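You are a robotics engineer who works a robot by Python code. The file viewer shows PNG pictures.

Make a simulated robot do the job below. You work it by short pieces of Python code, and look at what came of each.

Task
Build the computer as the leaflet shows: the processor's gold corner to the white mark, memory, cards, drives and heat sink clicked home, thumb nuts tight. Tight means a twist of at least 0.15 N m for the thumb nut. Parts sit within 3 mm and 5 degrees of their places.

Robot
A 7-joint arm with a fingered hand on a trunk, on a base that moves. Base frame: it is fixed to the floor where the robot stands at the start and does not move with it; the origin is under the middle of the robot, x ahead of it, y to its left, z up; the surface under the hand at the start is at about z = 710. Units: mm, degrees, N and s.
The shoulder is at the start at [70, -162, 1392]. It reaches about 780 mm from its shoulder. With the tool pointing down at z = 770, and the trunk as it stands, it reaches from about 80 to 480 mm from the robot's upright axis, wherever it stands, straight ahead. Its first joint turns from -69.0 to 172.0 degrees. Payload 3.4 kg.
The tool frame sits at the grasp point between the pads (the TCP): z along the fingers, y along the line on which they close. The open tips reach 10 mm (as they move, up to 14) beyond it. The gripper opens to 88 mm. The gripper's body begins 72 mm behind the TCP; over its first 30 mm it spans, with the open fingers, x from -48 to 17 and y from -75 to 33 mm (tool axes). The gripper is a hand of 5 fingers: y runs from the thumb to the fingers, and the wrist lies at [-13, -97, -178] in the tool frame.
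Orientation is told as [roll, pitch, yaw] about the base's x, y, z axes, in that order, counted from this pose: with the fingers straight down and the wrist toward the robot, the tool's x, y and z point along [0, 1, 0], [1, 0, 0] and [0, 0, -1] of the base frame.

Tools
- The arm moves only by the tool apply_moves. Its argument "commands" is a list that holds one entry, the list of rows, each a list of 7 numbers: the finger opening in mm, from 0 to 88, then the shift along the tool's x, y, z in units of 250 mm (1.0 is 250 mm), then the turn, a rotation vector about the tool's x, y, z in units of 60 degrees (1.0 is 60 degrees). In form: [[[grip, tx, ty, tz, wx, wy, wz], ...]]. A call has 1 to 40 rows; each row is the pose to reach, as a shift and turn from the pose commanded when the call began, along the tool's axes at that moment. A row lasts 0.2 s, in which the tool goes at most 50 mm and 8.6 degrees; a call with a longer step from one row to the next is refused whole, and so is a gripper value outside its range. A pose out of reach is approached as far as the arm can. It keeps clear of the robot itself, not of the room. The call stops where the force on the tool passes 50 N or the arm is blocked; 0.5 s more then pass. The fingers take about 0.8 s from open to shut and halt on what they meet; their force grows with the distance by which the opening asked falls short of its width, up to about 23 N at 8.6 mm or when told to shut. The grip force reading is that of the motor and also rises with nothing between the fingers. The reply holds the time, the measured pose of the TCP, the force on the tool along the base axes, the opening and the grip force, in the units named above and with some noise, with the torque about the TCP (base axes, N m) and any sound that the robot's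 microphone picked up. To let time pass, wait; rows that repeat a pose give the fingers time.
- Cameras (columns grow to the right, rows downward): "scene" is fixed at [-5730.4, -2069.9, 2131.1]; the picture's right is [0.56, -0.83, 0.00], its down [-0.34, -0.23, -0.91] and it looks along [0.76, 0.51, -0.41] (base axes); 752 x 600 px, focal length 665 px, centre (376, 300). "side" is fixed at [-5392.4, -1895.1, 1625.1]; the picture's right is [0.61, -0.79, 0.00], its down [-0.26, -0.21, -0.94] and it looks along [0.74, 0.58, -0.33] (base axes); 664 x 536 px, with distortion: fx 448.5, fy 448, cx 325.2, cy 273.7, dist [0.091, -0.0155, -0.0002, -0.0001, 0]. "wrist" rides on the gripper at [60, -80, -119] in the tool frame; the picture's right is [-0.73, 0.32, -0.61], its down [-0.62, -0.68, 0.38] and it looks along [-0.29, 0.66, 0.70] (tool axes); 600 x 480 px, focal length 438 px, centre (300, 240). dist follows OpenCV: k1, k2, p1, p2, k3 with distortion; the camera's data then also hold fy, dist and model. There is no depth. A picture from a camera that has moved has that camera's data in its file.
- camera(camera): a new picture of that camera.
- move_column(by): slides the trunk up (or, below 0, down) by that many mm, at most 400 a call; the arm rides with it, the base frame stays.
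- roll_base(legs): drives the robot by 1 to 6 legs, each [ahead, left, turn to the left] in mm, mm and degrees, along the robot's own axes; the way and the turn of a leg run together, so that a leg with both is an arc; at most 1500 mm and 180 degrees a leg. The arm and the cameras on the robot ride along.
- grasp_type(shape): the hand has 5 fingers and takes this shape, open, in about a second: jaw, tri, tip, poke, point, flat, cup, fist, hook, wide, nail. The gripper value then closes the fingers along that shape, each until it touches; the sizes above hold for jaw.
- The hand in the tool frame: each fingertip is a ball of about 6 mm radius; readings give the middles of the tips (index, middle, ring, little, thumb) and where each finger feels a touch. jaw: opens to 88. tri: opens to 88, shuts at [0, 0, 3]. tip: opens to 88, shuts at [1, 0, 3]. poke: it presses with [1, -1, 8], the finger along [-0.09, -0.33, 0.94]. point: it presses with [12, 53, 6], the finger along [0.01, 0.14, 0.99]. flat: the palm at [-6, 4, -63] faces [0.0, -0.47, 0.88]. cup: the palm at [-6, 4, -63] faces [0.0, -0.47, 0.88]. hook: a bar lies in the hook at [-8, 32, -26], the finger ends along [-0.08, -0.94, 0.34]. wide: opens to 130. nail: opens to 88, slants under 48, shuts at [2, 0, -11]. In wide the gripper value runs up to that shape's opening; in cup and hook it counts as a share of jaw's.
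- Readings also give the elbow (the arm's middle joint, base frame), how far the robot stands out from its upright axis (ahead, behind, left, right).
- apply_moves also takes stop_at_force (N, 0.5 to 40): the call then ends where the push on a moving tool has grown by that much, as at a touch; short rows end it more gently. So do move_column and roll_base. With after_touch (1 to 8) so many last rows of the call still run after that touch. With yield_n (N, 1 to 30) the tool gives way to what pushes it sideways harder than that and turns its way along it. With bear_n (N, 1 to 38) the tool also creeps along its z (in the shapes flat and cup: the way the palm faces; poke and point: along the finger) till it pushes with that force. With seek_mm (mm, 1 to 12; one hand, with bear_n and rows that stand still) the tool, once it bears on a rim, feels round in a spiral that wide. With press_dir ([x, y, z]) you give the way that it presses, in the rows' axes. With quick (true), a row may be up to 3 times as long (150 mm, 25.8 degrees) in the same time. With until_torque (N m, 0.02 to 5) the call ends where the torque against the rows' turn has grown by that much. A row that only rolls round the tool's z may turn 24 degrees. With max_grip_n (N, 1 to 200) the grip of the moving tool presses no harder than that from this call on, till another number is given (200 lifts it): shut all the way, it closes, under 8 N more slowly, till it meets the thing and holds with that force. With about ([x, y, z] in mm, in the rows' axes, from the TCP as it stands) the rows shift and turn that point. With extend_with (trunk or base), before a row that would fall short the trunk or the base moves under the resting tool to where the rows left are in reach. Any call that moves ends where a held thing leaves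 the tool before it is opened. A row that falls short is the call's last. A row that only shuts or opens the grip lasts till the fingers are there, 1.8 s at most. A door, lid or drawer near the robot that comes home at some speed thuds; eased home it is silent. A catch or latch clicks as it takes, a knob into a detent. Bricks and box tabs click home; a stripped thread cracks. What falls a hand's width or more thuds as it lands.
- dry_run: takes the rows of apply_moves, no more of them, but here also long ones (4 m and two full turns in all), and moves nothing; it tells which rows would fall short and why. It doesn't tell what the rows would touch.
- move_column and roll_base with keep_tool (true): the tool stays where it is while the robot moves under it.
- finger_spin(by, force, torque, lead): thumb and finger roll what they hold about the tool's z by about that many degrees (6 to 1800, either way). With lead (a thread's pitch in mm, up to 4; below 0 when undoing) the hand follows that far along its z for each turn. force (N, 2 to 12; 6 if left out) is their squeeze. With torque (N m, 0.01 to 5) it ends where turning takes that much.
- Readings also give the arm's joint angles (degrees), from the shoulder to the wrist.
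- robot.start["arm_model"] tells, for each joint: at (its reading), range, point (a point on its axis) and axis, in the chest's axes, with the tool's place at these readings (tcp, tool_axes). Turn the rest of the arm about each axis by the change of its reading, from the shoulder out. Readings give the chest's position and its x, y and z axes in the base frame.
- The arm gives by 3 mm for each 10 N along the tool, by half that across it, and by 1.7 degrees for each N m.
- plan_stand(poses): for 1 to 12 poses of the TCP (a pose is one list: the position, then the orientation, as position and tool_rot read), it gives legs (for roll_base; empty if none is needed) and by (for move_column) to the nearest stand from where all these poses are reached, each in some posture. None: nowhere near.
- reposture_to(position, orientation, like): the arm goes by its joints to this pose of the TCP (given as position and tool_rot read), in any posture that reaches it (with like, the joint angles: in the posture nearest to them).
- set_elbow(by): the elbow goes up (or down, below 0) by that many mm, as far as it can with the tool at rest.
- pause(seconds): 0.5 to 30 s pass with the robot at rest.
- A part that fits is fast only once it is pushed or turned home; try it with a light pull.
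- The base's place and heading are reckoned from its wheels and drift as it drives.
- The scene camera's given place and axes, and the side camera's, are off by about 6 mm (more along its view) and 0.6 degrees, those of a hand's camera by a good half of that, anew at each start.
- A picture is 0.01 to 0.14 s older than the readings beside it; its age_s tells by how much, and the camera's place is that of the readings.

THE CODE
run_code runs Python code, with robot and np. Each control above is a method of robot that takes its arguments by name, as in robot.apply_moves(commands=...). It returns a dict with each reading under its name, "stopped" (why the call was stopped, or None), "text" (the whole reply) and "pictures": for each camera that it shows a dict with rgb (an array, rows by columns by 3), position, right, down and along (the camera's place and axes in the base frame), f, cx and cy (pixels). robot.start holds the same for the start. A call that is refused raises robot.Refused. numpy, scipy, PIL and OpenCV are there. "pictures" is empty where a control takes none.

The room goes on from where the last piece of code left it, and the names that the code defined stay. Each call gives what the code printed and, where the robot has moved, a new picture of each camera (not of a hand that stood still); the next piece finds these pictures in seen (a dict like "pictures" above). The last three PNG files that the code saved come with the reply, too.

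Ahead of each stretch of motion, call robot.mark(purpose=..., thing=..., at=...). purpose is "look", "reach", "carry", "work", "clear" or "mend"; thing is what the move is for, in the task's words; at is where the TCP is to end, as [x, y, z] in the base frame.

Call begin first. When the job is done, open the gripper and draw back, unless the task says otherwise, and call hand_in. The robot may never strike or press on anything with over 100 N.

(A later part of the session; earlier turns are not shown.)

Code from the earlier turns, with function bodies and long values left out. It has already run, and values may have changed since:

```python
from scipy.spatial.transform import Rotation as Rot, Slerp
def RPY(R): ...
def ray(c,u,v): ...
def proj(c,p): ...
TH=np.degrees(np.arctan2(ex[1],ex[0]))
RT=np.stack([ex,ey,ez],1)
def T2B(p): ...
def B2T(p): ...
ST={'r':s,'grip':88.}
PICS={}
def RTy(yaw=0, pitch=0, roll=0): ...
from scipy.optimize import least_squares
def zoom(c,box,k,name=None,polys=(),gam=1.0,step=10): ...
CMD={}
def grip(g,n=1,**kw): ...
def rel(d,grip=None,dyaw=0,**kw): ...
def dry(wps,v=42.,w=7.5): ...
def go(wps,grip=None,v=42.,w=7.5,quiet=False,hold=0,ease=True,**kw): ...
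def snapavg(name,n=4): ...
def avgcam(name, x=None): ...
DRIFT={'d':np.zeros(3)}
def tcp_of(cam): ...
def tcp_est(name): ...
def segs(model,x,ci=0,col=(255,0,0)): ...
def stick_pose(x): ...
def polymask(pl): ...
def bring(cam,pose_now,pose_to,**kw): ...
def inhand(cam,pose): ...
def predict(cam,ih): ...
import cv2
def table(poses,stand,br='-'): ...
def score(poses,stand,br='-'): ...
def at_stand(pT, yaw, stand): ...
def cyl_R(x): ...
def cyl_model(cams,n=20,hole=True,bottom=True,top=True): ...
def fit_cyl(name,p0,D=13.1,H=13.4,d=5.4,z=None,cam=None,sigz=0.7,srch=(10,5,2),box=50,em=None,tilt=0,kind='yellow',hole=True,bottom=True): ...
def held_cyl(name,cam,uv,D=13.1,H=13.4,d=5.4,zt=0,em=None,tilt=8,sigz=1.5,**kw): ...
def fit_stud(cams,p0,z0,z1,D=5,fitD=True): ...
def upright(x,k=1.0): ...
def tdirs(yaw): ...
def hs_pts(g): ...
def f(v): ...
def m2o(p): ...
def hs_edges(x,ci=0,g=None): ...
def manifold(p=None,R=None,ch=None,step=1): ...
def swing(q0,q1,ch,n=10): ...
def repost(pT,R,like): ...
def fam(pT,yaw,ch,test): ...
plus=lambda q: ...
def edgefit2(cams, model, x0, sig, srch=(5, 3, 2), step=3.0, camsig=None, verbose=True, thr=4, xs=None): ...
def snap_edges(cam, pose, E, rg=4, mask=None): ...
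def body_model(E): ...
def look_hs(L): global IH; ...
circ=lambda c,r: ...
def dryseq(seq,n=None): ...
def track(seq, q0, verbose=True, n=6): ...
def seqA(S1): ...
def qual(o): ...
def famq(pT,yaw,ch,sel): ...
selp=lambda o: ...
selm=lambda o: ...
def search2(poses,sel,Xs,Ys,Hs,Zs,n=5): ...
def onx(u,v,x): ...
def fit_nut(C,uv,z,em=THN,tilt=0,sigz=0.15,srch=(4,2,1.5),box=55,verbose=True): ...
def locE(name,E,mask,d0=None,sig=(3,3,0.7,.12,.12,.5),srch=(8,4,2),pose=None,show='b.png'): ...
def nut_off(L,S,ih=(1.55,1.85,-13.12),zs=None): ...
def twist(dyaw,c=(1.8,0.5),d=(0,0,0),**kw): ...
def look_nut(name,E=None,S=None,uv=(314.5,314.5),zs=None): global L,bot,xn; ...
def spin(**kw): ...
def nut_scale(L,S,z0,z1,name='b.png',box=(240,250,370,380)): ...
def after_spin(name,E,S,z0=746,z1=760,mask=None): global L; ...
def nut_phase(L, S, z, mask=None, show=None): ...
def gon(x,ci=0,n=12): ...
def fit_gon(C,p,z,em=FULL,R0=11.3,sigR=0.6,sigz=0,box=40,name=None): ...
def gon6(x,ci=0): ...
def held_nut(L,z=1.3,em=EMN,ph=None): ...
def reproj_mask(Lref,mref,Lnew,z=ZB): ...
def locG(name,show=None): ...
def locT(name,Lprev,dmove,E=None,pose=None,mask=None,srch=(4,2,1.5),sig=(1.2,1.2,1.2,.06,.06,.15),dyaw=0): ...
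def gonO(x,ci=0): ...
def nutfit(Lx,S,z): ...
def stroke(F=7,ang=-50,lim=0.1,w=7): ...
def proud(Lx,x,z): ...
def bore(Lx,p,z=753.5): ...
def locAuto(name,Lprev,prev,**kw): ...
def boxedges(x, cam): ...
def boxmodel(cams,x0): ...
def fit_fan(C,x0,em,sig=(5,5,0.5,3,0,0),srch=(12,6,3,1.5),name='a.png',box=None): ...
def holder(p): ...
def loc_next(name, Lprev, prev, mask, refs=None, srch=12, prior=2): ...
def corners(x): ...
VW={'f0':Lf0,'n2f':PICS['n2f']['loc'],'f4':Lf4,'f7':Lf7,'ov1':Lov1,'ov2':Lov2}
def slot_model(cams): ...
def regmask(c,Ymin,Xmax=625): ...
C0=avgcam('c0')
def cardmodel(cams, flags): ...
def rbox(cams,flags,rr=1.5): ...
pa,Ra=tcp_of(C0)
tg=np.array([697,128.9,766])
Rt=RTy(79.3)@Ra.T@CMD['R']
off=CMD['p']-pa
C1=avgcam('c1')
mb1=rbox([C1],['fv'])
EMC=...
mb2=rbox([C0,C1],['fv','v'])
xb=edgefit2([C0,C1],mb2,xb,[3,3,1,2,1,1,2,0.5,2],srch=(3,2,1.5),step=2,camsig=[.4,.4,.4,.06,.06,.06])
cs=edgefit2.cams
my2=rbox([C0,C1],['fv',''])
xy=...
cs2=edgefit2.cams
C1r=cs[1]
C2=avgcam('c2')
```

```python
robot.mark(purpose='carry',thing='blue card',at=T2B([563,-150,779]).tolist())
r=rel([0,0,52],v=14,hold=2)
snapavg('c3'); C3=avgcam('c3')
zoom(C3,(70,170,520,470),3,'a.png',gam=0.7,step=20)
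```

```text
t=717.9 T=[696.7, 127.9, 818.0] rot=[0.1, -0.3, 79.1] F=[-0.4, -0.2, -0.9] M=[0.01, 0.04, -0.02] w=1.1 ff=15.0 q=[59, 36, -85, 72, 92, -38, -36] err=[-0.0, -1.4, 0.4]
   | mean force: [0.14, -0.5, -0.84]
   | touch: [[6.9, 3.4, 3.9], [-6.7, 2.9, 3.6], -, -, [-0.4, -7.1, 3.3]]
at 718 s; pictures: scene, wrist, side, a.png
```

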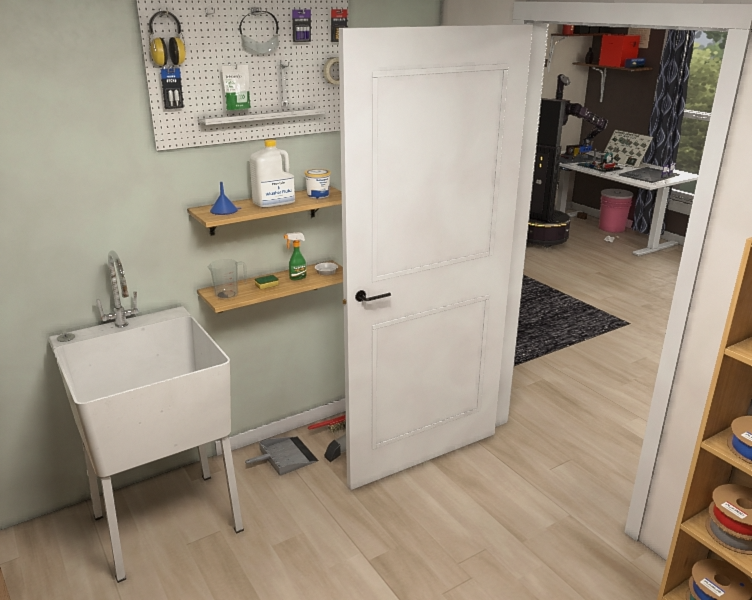

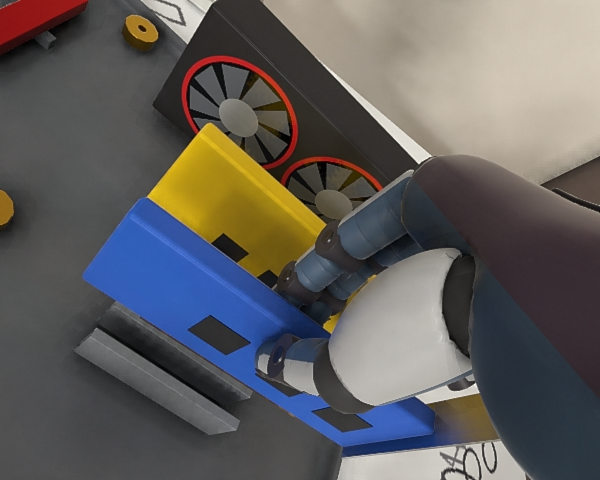

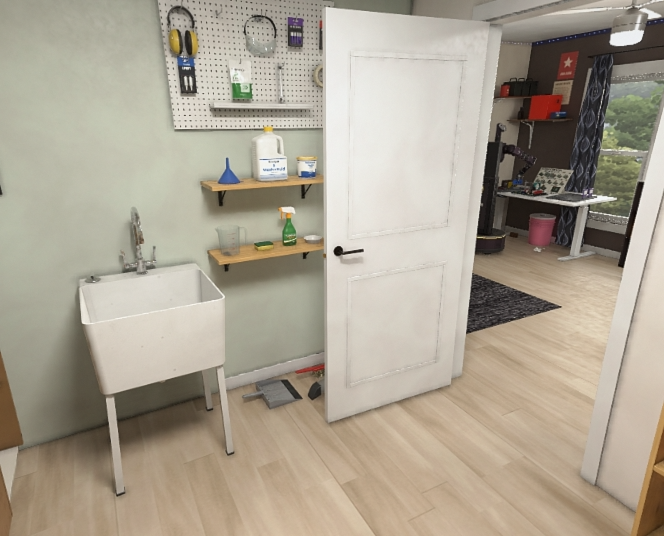

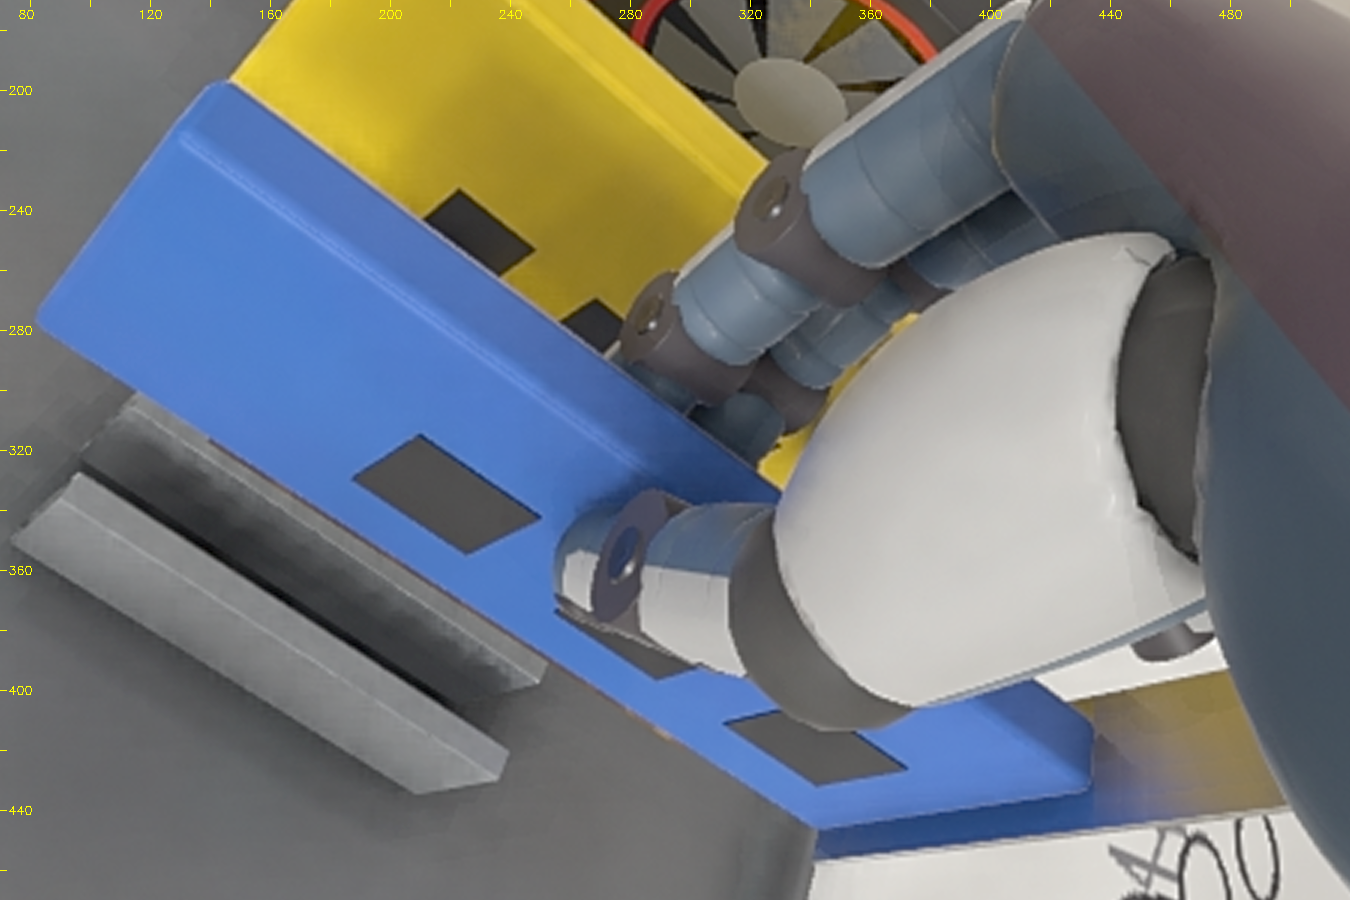

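```python
EMG=polymask([(270,286),(278,262),(296,252),(312,222),(400,170),(420,150),(600,140),(600,480),(520,480),(468,380),(378,409),(356,418),(332,410),(316,399),(296,394),(252,376),(251,346),(270,334),(292,330),(322,334),(324,325),(300,314)])
C3['emask']=EMG; C2['emask']=EMG
def cardm(cams,flags,rr=1.5):
    # x: pose(6), L,T,H, chip x0 (centre of first), pitch, w, ztop, h, protrusion
    base=rbox(cams,flags,rr)
    def m(x,ci=0):
        o,R=stick_pose(x[:6]); E=[]; x0,pt,w,zt,h,pr=x[9:15]; y=-x[7]/2-pr; f=flags[ci]
        for k in range(3):
            a,b=x0+k*pt-w/2,x0+k*pt+w/2
            E+=[([a+.5,y+pr,-zt],[b-.5,y+pr,-zt]),([a,y+pr*0.3,-zt-1],[a,y+pr*0.3,-zt-(h-1 if 'b' in f or k==2 else 12)]),([b,y,-zt-1],[b,y,-zt-(h-1 if 'b' in f or k==2 else 12)])]
            if 'b' in f or k==2: E+=[([a+.5,y,-zt-h],[b-.5,y,-zt-h])]
        return np.concatenate([base(x,ci),(o+np.array(E,float)@R.T)@RT.T])
    return m
cb=cardm([C0,C1],['fv','v'])
xb2=edgefit2([C0,C1],cb,[*xb,-15,32,18.5,27,18,0.3],[3,3,1,2,1,1,2,0.0,2,3,1,1,2,2,0.3],xs=None,srch=(4,3,2,1.5),step=2,camsig=[.4,.4,.4,.06,.06,.06]); cs=edgefit2.cams
zoom(cs[0],(10,305,345,480),4,'a.png',gam=0.7,polys=segs(cb,xb2,0))
zoom(cs[1],(70,170,520,470),3,'b.png',gam=0.7,polys=segs(cb,xb2,1),step=20)
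```

```text
edgefit2 [694.76, 128.78, 776.7, -10.73, -0.79, -0.13, 132.7, 10.55, 50.99, -16.59, 31.0, 18.18, 32.25, 16.89, 0.15] n 423 med 0.05 in 0.97
[[-0.27 -0.18  0.11 -0.02  0.03 -0.01]
 [ 0.28  0.18 -0.18  0.01 -0.01  0.01]]
at 718 s; pictures: a.png, b.png
```

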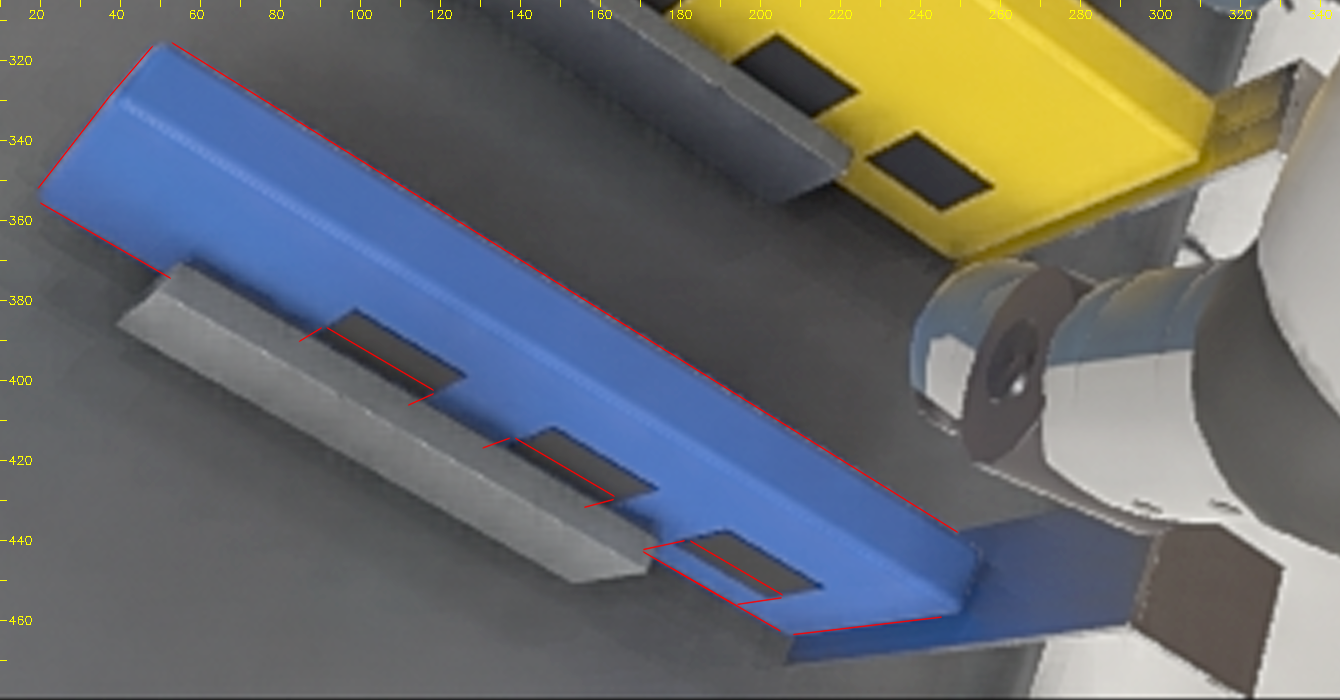

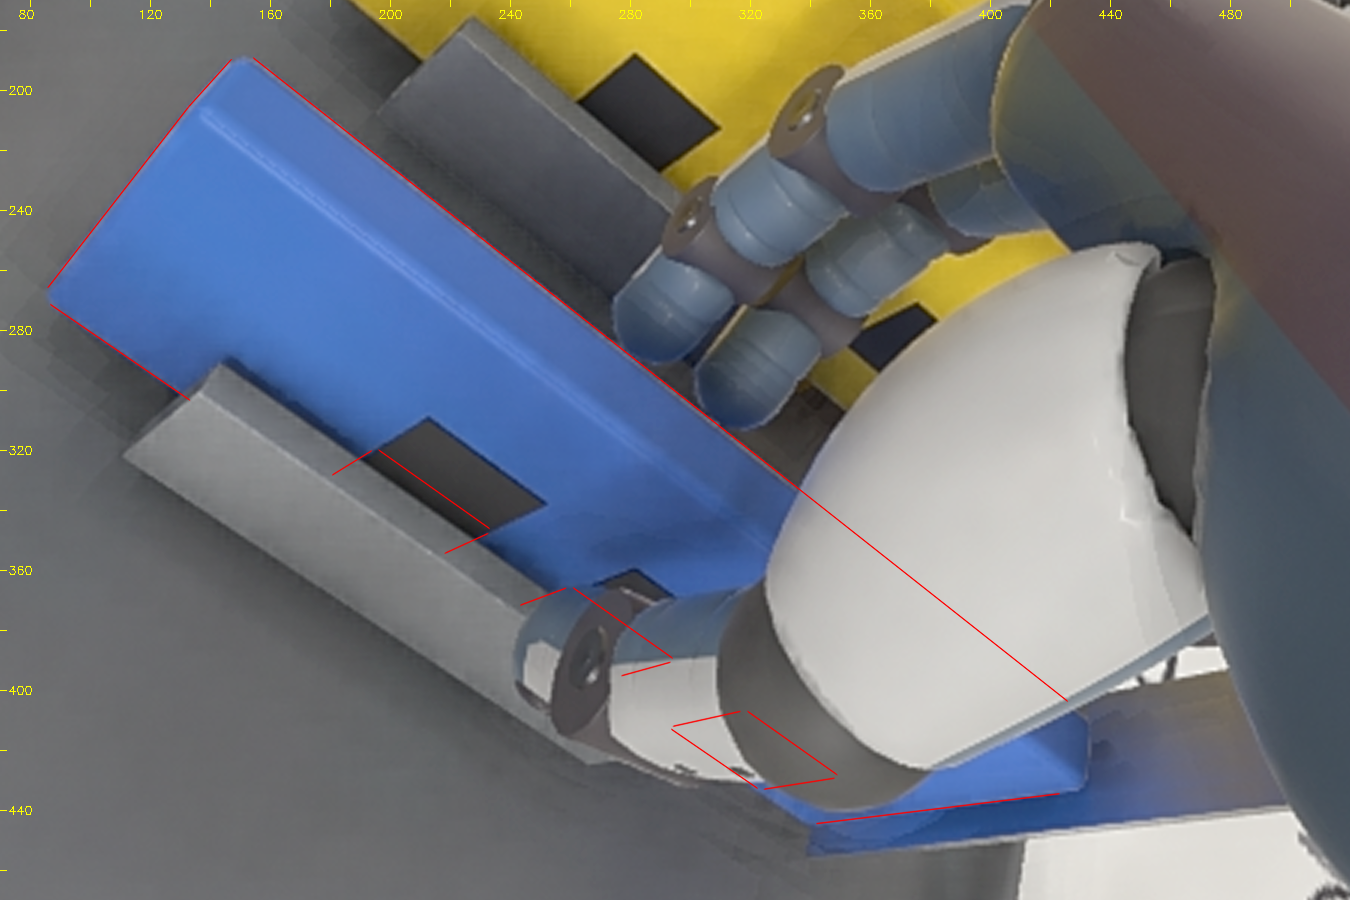

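```python
def jointm(cams,flags,pidx,rr=1.5):
    cm=cardm(cams,flags,rr)
    def m(x,ci=0):
        k=pidx[ci]; pose=x[:6] if k==0 else x[15+6*(k-1):15+6*k]
        return cm(np.r_[pose,x[6:15]],ci)
    return m
pa3,Ra3=tcp_of(C3); p3=predict(C3,inhand(C1r,stick_pose(xb[:6]))); p3[:3]+=RT.T@Ra3@[0,-2,0]; p3[3]+=1.0
c3m=cardm([C3],['bv'])
x3=edgefit2([C3],c3m,[*p3,*xb[6:9],-16.5,31,18,20,18,0.3],[2,2,1,2,2,2,0,0,0,2,1,1,3,3,0],srch=(6,4,3,2,1.5),step=2)
jm=jointm([C0,C1,C3],['fv','v','bv'],[0,0,1])
xj=edgefit2([C0,C1,C3],jm,[*xb[:9],*x3[9:15],*x3[:6]],[3,3,1,2,1,1,2,0.5,2,3,1,1,2,2,0.3,2,2,2,2,2,2],srch=(3,2,1.5,1.5),step=2,camsig=[.4,.4,.4,.06,.06,.06]); cs=edgefit2.cams
zoom(cs[0],(10,305,345,480),4,'a.png',gam=0.7,polys=segs(jm,xj,0))
zoom(cs[2],(70,170,520,470),3,'b.png',gam=0.7,polys=segs(jm,xj,2),step=20)
zoom(cs[2],(120,295,320,440),7,'c.png',gam=0.7)
```

```text
edgefit2 [695.94, 126.91, 827.13, -9.81, -0.46, -1.18, 133.33, 10.55, 51.69, -16.71, 30.93, 18.08, 19.27, 18.57, 0.3] n 444 med 0.04 in 0.99
edgefit2 [695.13, 128.99, 776.7, -10.72, -1.17, -0.13, 133.39, 10.05, 51.46, -16.78, 30.9, 18.06, 19.76, 18.12, 0.34, 695.98, 126.88, 827.53, -9.77, -1.05, -1.09] n 916 med 0.02 in 0.98
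[[-0.28 -0.19  0.11 -0.02  0.03 -0.02]
 [ 0.28  0.19 -0.18  0.01 -0.01  0.02]
 [-0.    0.   -0.02  0.    0.    0.  ]]
at 718 s; pictures: a.png, b.png, c.png
```

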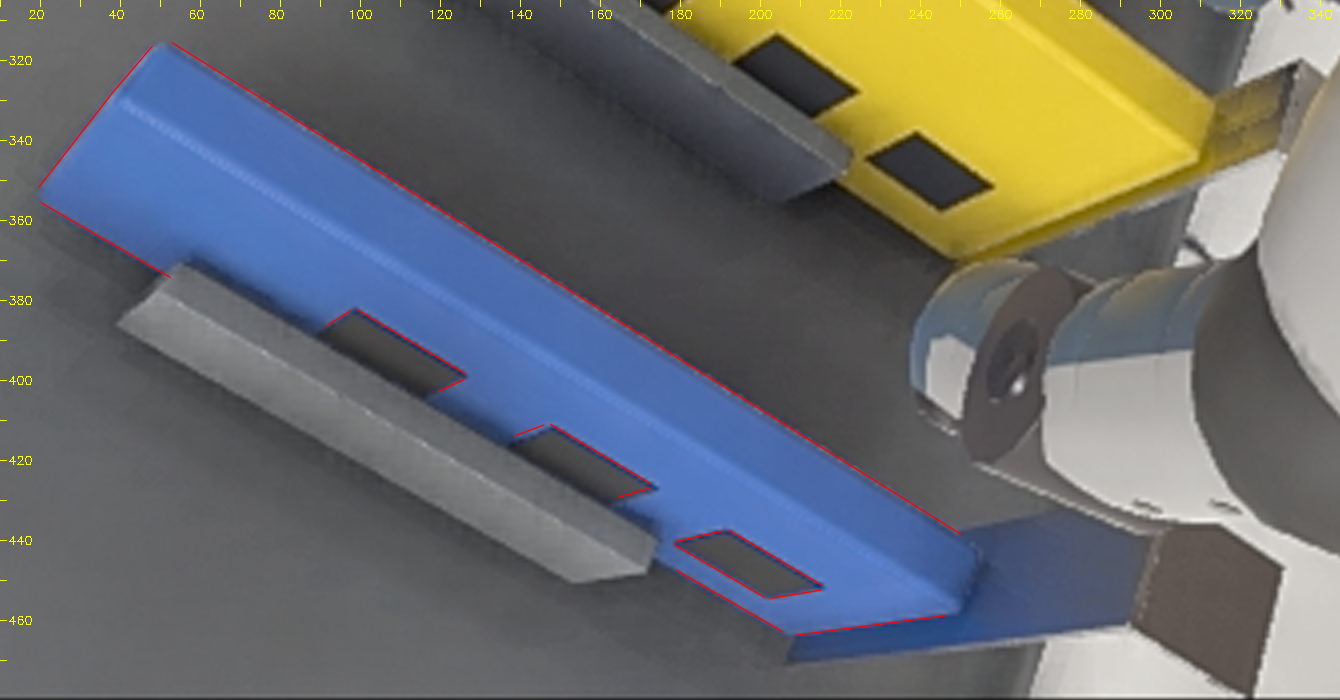

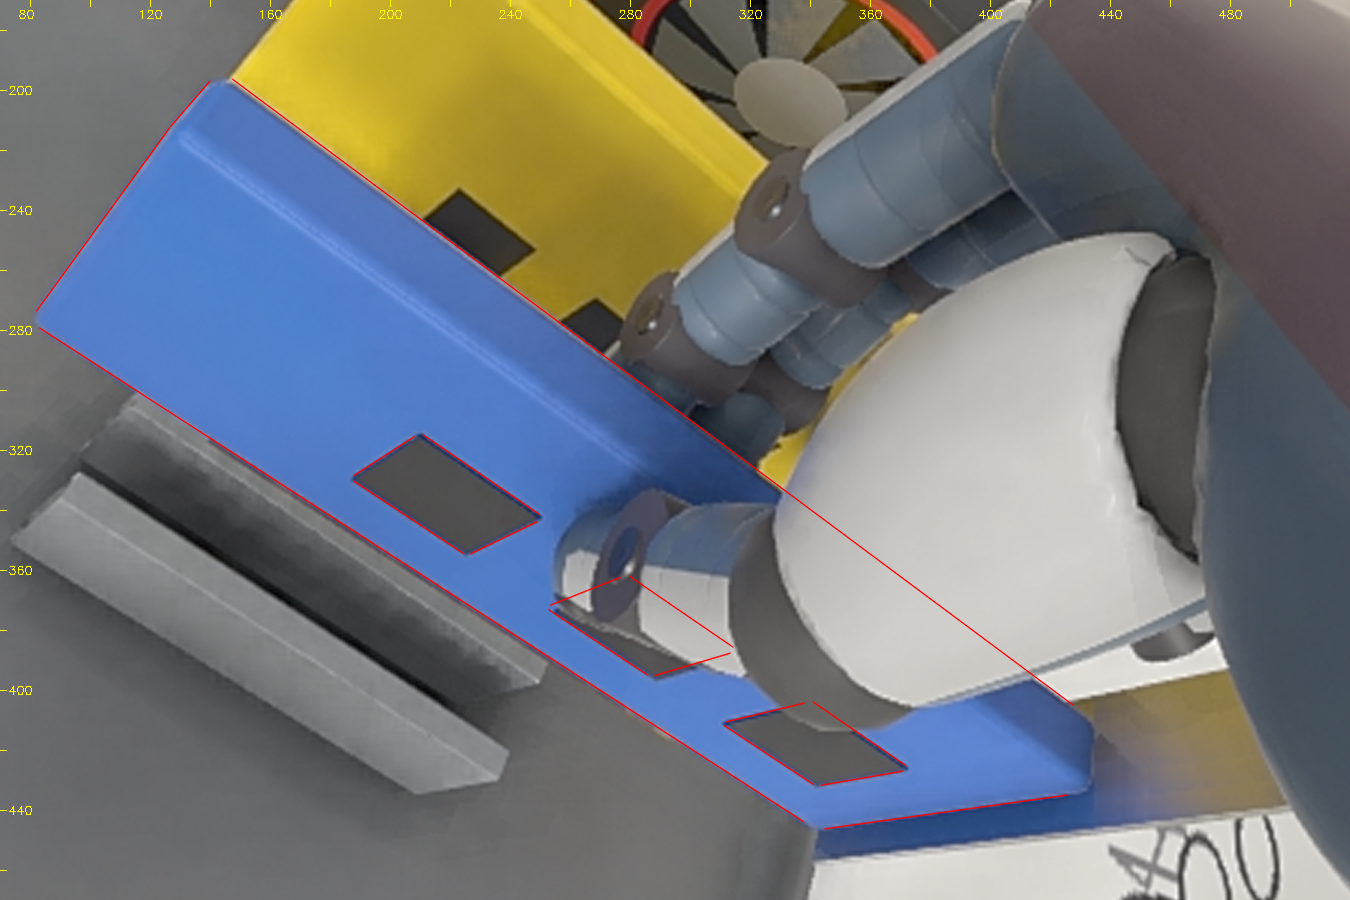

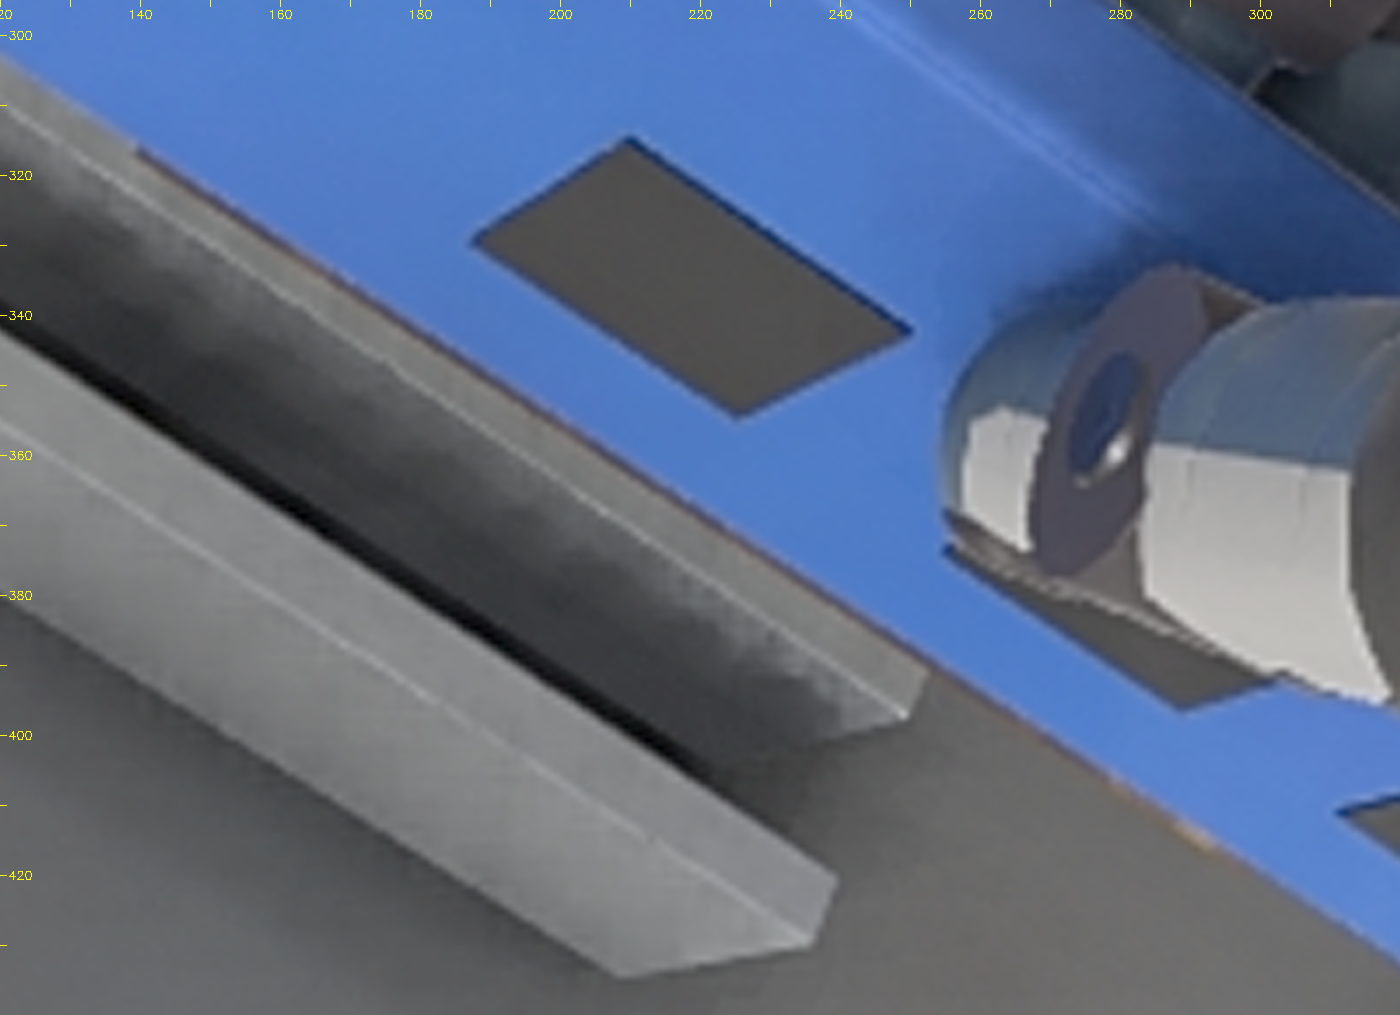

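```python
def onface(cam,pose,uv,y):
    o,R=pose; d=ray(cam,*uv); n=RT@R[:,1]; p0=T2B(o+R@[0,y,0]); P=B2T(cam['position']+d*((p0-cam['position'])@n)/(d@n)); return R.T@(P-o)
pose3=stick_pose(xj[15:21]); BLUE=xj[6:15].copy()
for y in(-0.8,-1,-1.2): print(y,[onface(cs[2],pose3,uv,y).round(2) for uv in [(139.2,316.7),(293.0,416.5)]])
IHb=inhand(cs[2],pose3); print(IHb[0].round(2), Rot.from_matrix(np.diag([-1,1,-1])@IHb[1]).as_euler('ZYX',degrees=True).round(2))
# frame
Lf0=VW['f0']
zoom(Lf0,(50,145,320,390),4,'a.png',gam=0.7)
for n in ['n2D','n2n','n2k']: print(n,'loc' in PICS[n])
print(B2T(Lf0['position']))
```

```text
-0.8 [array([-39.77,  -0.8 , -60.44]), array([ 42.96,  -0.8 , -60.93])]
-1 [array([-39.83,  -1.  , -60.  ]), array([ 42.69,  -1.  , -60.49])]
-1.2 [array([-39.88,  -1.2 , -59.56]), array([ 42.42,  -1.2 , -60.05])]
[ 1.29 -1.71 -8.67] [ 1.17 -1.1  -1.35]
n2D True
n2n False
n2k True
[ 633.23634753 -262.08830228 1016.73929274]
at 718 s; pictures: a.png
```

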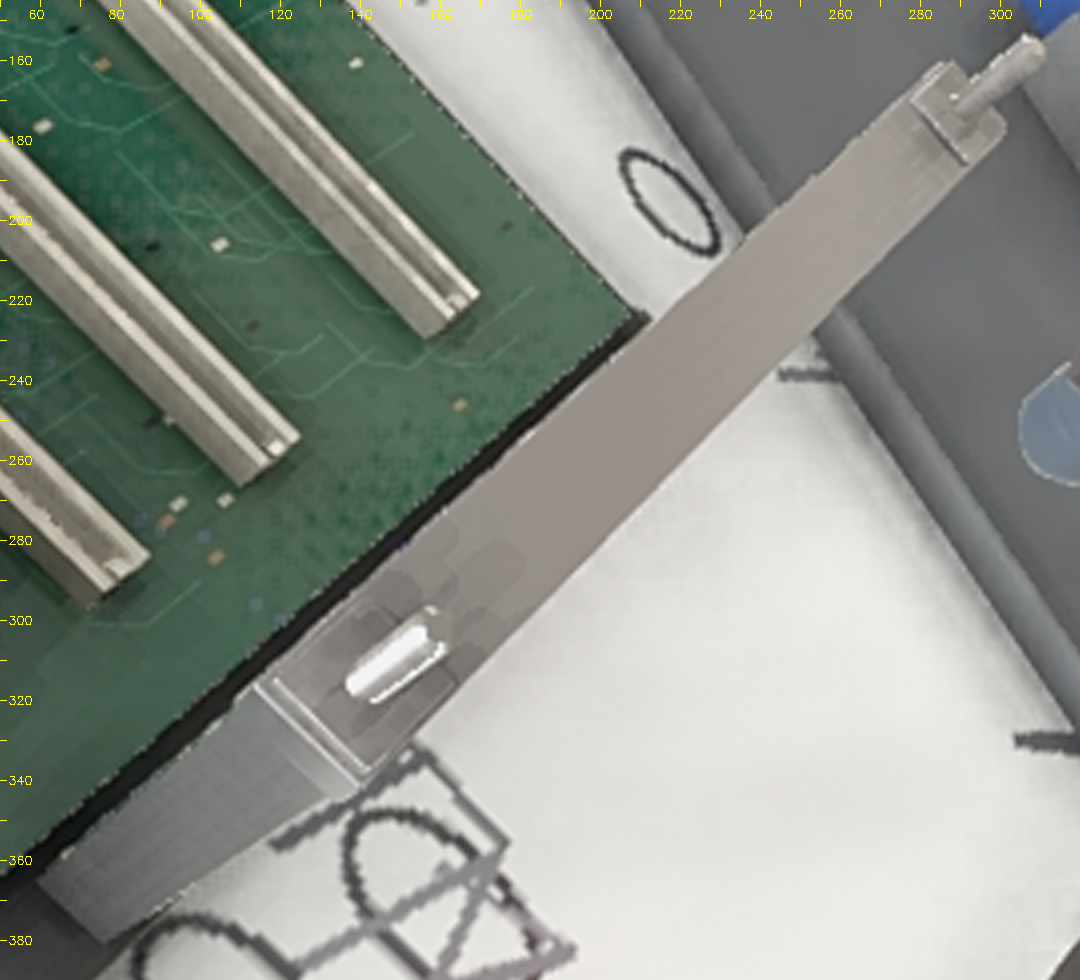

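```python
def tcp_for(ih,top,yaw=0.26,roll=0,pitch=0):
    R=RT@stick_pose([0,0,0,yaw,roll,pitch])[1]@ih[1].T; return T2B(top)-R@ih[0],R
def wp(ih,top,yaw=0.26,cam=None):
    p,R=tcp_for(ih,top,yaw); pa,Ra=tcp_of(cam); return p,R@Ra.T@CMD['R']
W=[wp(IHb,[575,70,835],-4,cs[2]),wp(IHb,[550,-20,835],0.26,cs[2]),wp(IHb,[550,-135,826],0.26,cs[2]),wp(IHb,[558,-150.2,810],0.26,cs[2])]
dry(W)
r=go(W,v=32,hold=2)
snapavg('c4'); DRIFT['d']=np.array([0.5,0,0]); 
MKC=cv2.bitwise_and(EMG,polymask([(70,275),(138,186),(152,188),(440,400),(520,380),(520,460),(335,468),(325,450)]))
L4=loc_next('c4',None,None,MKC)
zoom(L4,(0,0,600,480),2,'a.png',gam=0.7,step=20)
```

```text
every row is in reach

t=721.8 T=[554.4, -150.1, 801.0] rot=[1.0, -1.0, 89.4] F=[-0.1, -0.0, -0.4] M=[-0.01, -0.03, 0.01] w=2.6 ff=15.6 q=[38, 79, -83, 95, 130, -35, -94] err=[-4.7, -1.8, -0.3]
   | mean force: [-0.12, -0.13, -0.88]
   | touch: [[7.0, 5.3, 3.3], [-7.4, 3.4, 3.3], -, -, [2.3, -6.0, 3.0]]
loc c4 n 183 / 183 d [-0.17  2.05  1.54 -0.08 -0.04 -0.29] res 0.11
TCP [ 556.2  -147.86  802.59] [ 1.01 -0.99 89.09] drift [0.8 1.6 1.5]
at 722 s; pictures: scene, wrist, side, a.png
```

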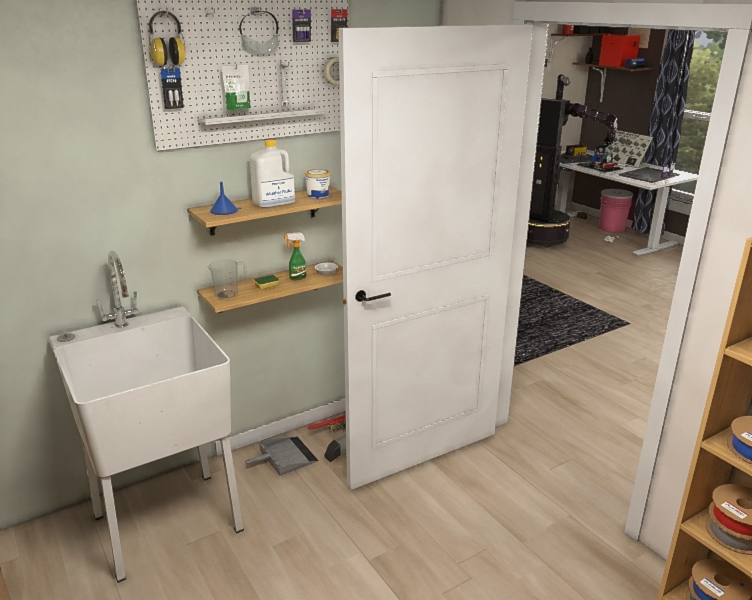

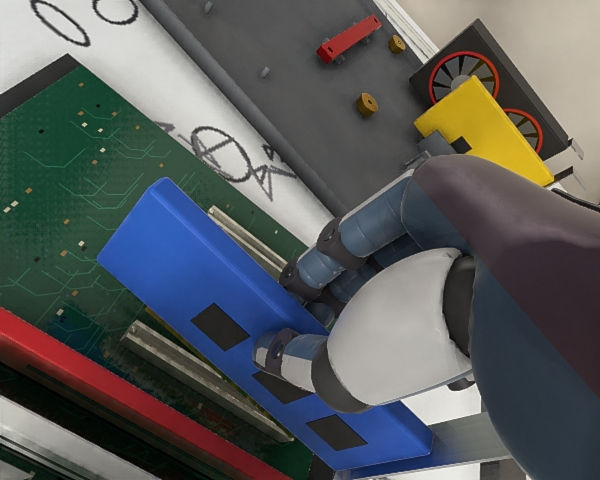

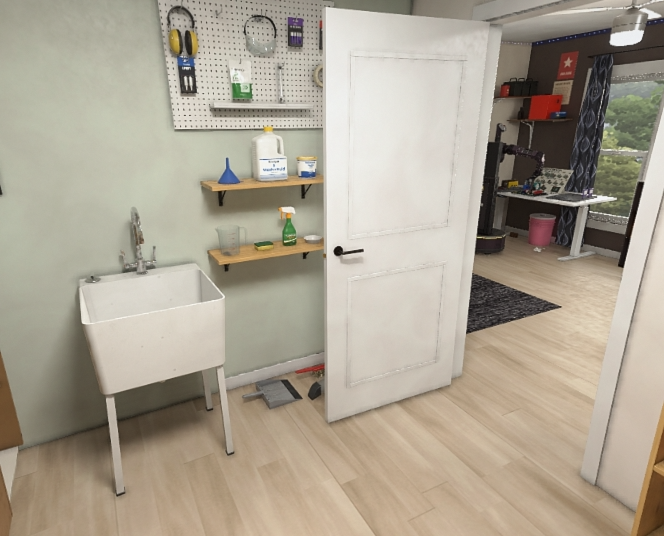

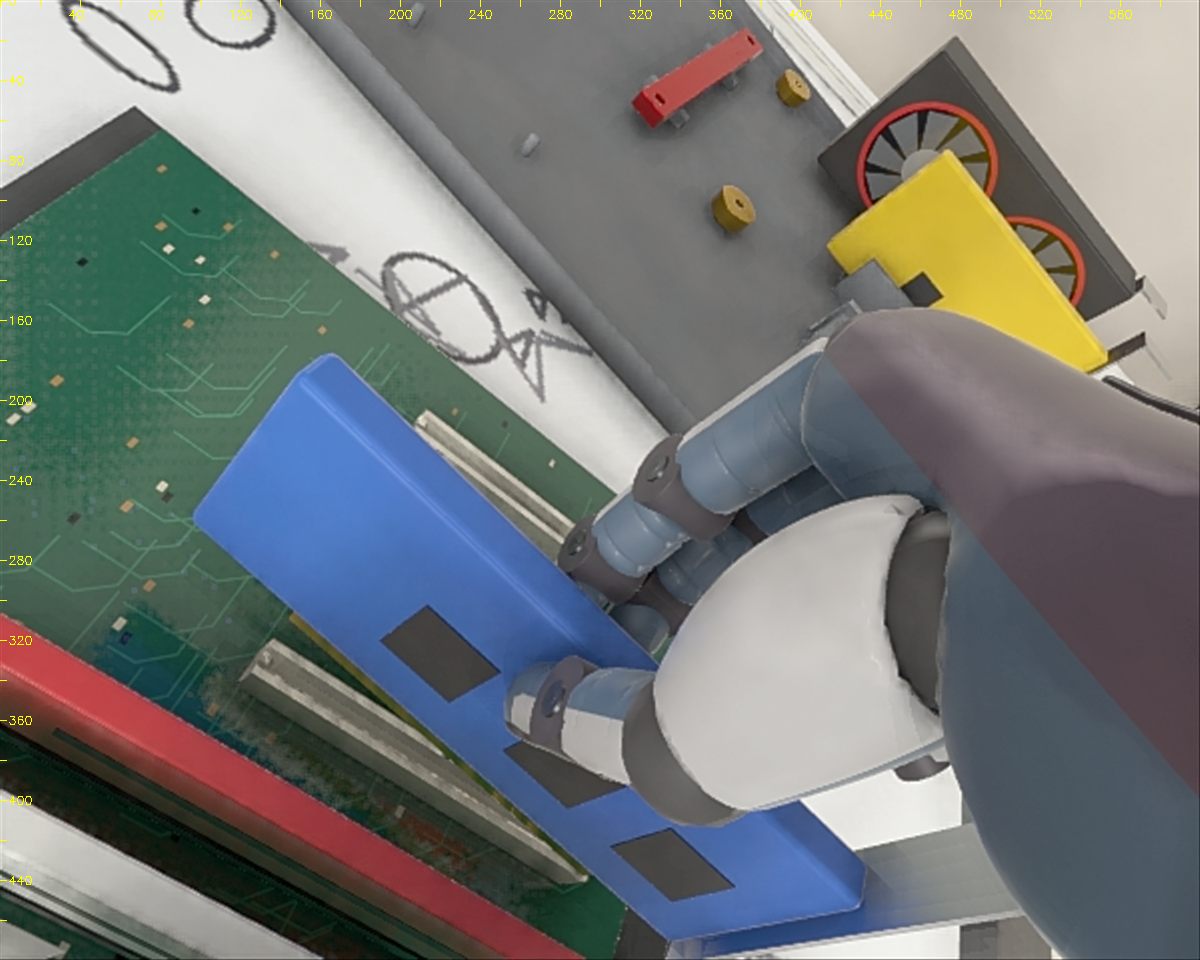

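```python
def fit_card(L,shape,x0,em=EMG,flags='bv',srch=(8,5,3,2,1.5,1.5),sig=(4,4,3,6,6,6),name='a.png',box=(70,150,470,480)):
    L['emask']=em; m=cardm([L],[flags]); x=edgefit2([L],m,[*x0,*shape],[*sig]+[0]*9,srch=srch,step=2)
    zoom(L,box,3,name,gam=0.7,polys=segs(m,x,0),step=20)
    ih=inhand(L,stick_pose(x[:6])); print('in hand',ih[0].round(2), Rot.from_matrix(np.diag([-1,1,-1])@ih[1]).as_euler('ZYX',degrees=True).round(2)); return x[:6],ih
# start from chip corners
def pnp_card(L,shape,pts,x0):
    def f(x):
        o,R=stick_pose(x); return np.concatenate([proj(L,T2B(o+R@np.array(P,float)))-uv for P,uv in pts])
    o=least_squares(f,x0); print('pnp',o.x.round(2),np.abs(o.fun).max().round(2)); return o.x
def chip(shape,k,sx,top): 
    x0,pt,w,zt,h,pr=shape[3:9]; return [x0+k*pt+sx*w/2,-shape[1]/2-pr/2,-zt-(0 if top else h)]
pts=[(chip(BLUE,0,-1,1),(214,302)),(chip(BLUE,0,1,1),(250,335.5)),(chip(BLUE,0,1,0),(225.5,351)),(chip(BLUE,0,-1,0),(190,319)),(chip(BLUE,2,-1,1),(335,413.5)),(chip(BLUE,2,1,1),(367.5,442)),(chip(BLUE,2,1,0),(337,451)),(chip(BLUE,2,-1,0),(305.5,423)),([-66,-4.5,-51],(96.5,259)),([-66,4.5,-.5],(166,176))]
x4=pnp_card(L4,BLUE,pts,predict(L4,IHb))
EMG2=cv2.bitwise_and(EMG,polymask([(250,372),(251,340),(280,326),(330,330),(330,400)]))
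x4,IHb4=fit_card(L4,BLUE,x4,em=EMG2,srch=(3,2,1.5,1.5))
print(ST['r']['fingertips'])
```

```text
pnp [ 554.5  -147.73  811.13   -8.95   -3.42   -1.27] 1.14
edgefit2 [554.56, -147.89, 811.31, -8.74, -3.89, -0.79, 133.39, 10.05, 51.46, -16.78, 30.9, 18.06, 19.76, 18.12, 0.34] n 489 med 0.24 in 0.99
in hand [ 1.79  0.1  -8.68] [-7.82 -1.92 -4.73]
[[6.9, 7.6, 4.0], [-7.8, 6.7, 2.6], [-20.5, -2.7, -55.3], [-30.9, -5.1, -59.9], [1.7, -8.6, 1.7]]
at 722 s; pictures: a.png
```

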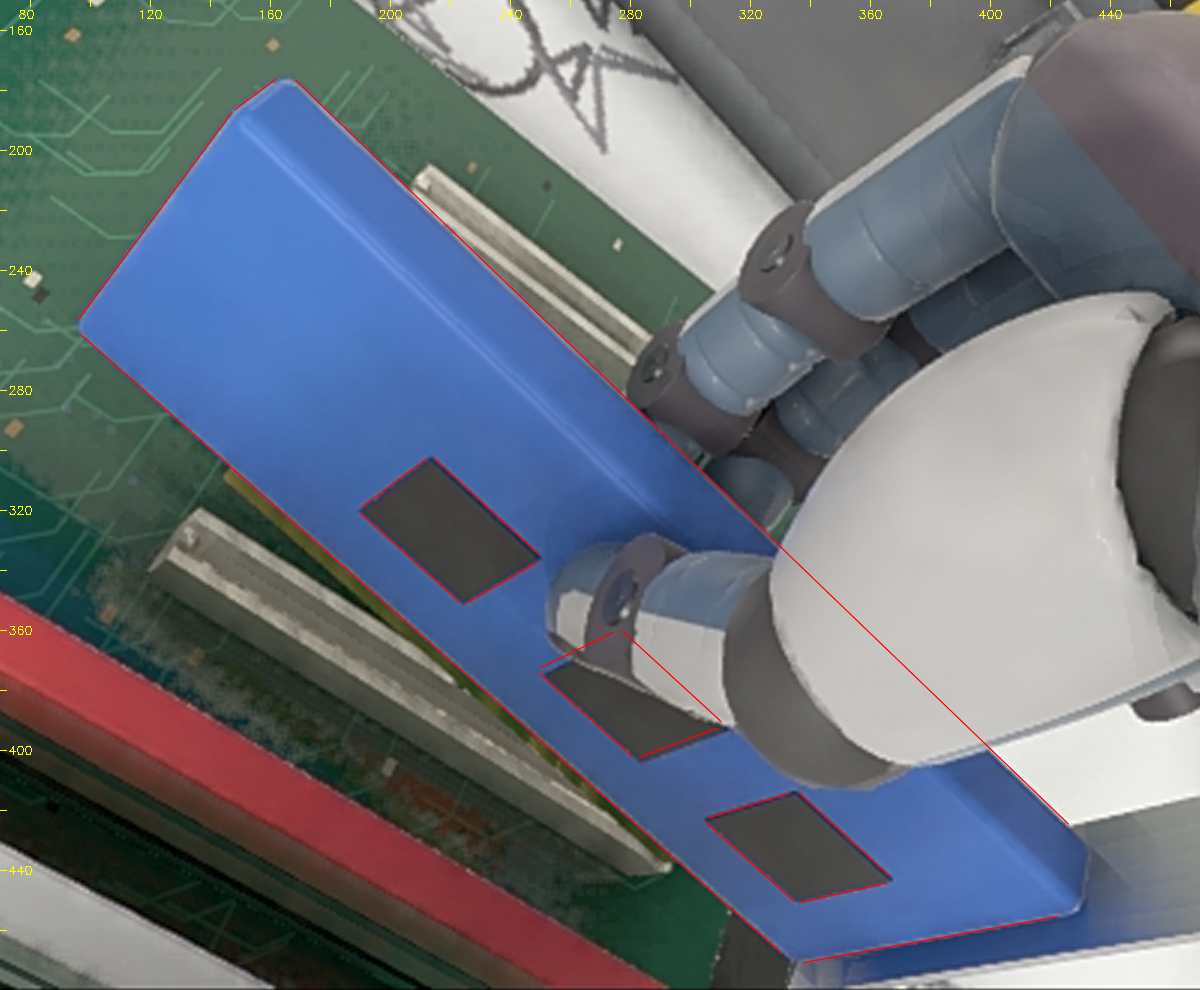

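```python
def card_to(L,x,top,yaw=0.26,roll=0,pitch=0,**kw):
    return bring(L,stick_pose(x[:6]),stick_pose([*top,yaw,roll,pitch]),**kw)
r=card_to(L4,x4,[561.0,-150.2,803],v=5,w=2.5,hold=2)
def look_card(name,shape,ih,mask=None,em=EMG2,**kw):
    snapavg(name); L=loc_next(name,None,None,MKC2 if mask is None else mask); DRIFT['d']=np.r_[(B2T(tcp_of(L)[0])-B2T(tcp_est(name)[0]))[:2],0]
    x,ih=fit_card(L,shape,predict(L,ih),em=em,**kw); return L,x,ih
MKC2=cv2.bitwise_and(EMG,polymask([(65,275),(150,165),(172,165),(440,400),(520,380),(520,480),(325,480)]))
L5,x5,IHb5=look_card('c5',BLUE,IHb4)
```

```text
t=723.3 T=[563.4, -151.0, 793.8] rot=[1.4, -5.1, 98.2] F=[-0.4, -0.1, -1.5] M=[0.04, -0.0, 0.01] w=1.4 ff=15.1 q=[39, 75, -83, 85, 138, -46, -109] err=[-2.0, -1.2, 0.7]
   | mean force: [0.16, 0.4, -0.94]
   | touch: [[8.8, 2.8, 3.2], [-7.8, 3.5, 3.8], -, -, [0.7, -6.8, 2.7]]
loc c5 n 167 / 167 d [-0.24  1.5   0.63  0.02 -0.08 -0.31] res 0.08
TCP [ 565.15 -149.39  795.18] [ 1.26 -5.09 97.87] drift [1.  1.3 0.7]
edgefit2 [564.13, -154.5, 807.39, 1.65, 1.96, 2.08, 133.39, 10.05, 51.46, -16.78, 30.9, 18.06, 19.76, 18.12, 0.34] n 236 med 0.27 in 0.83
in hand [  1.99  -3.82 -12.56] [-6.38  0.27 -2.95]
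at 723 s; pictures: scene, wrist, side, a.png
```

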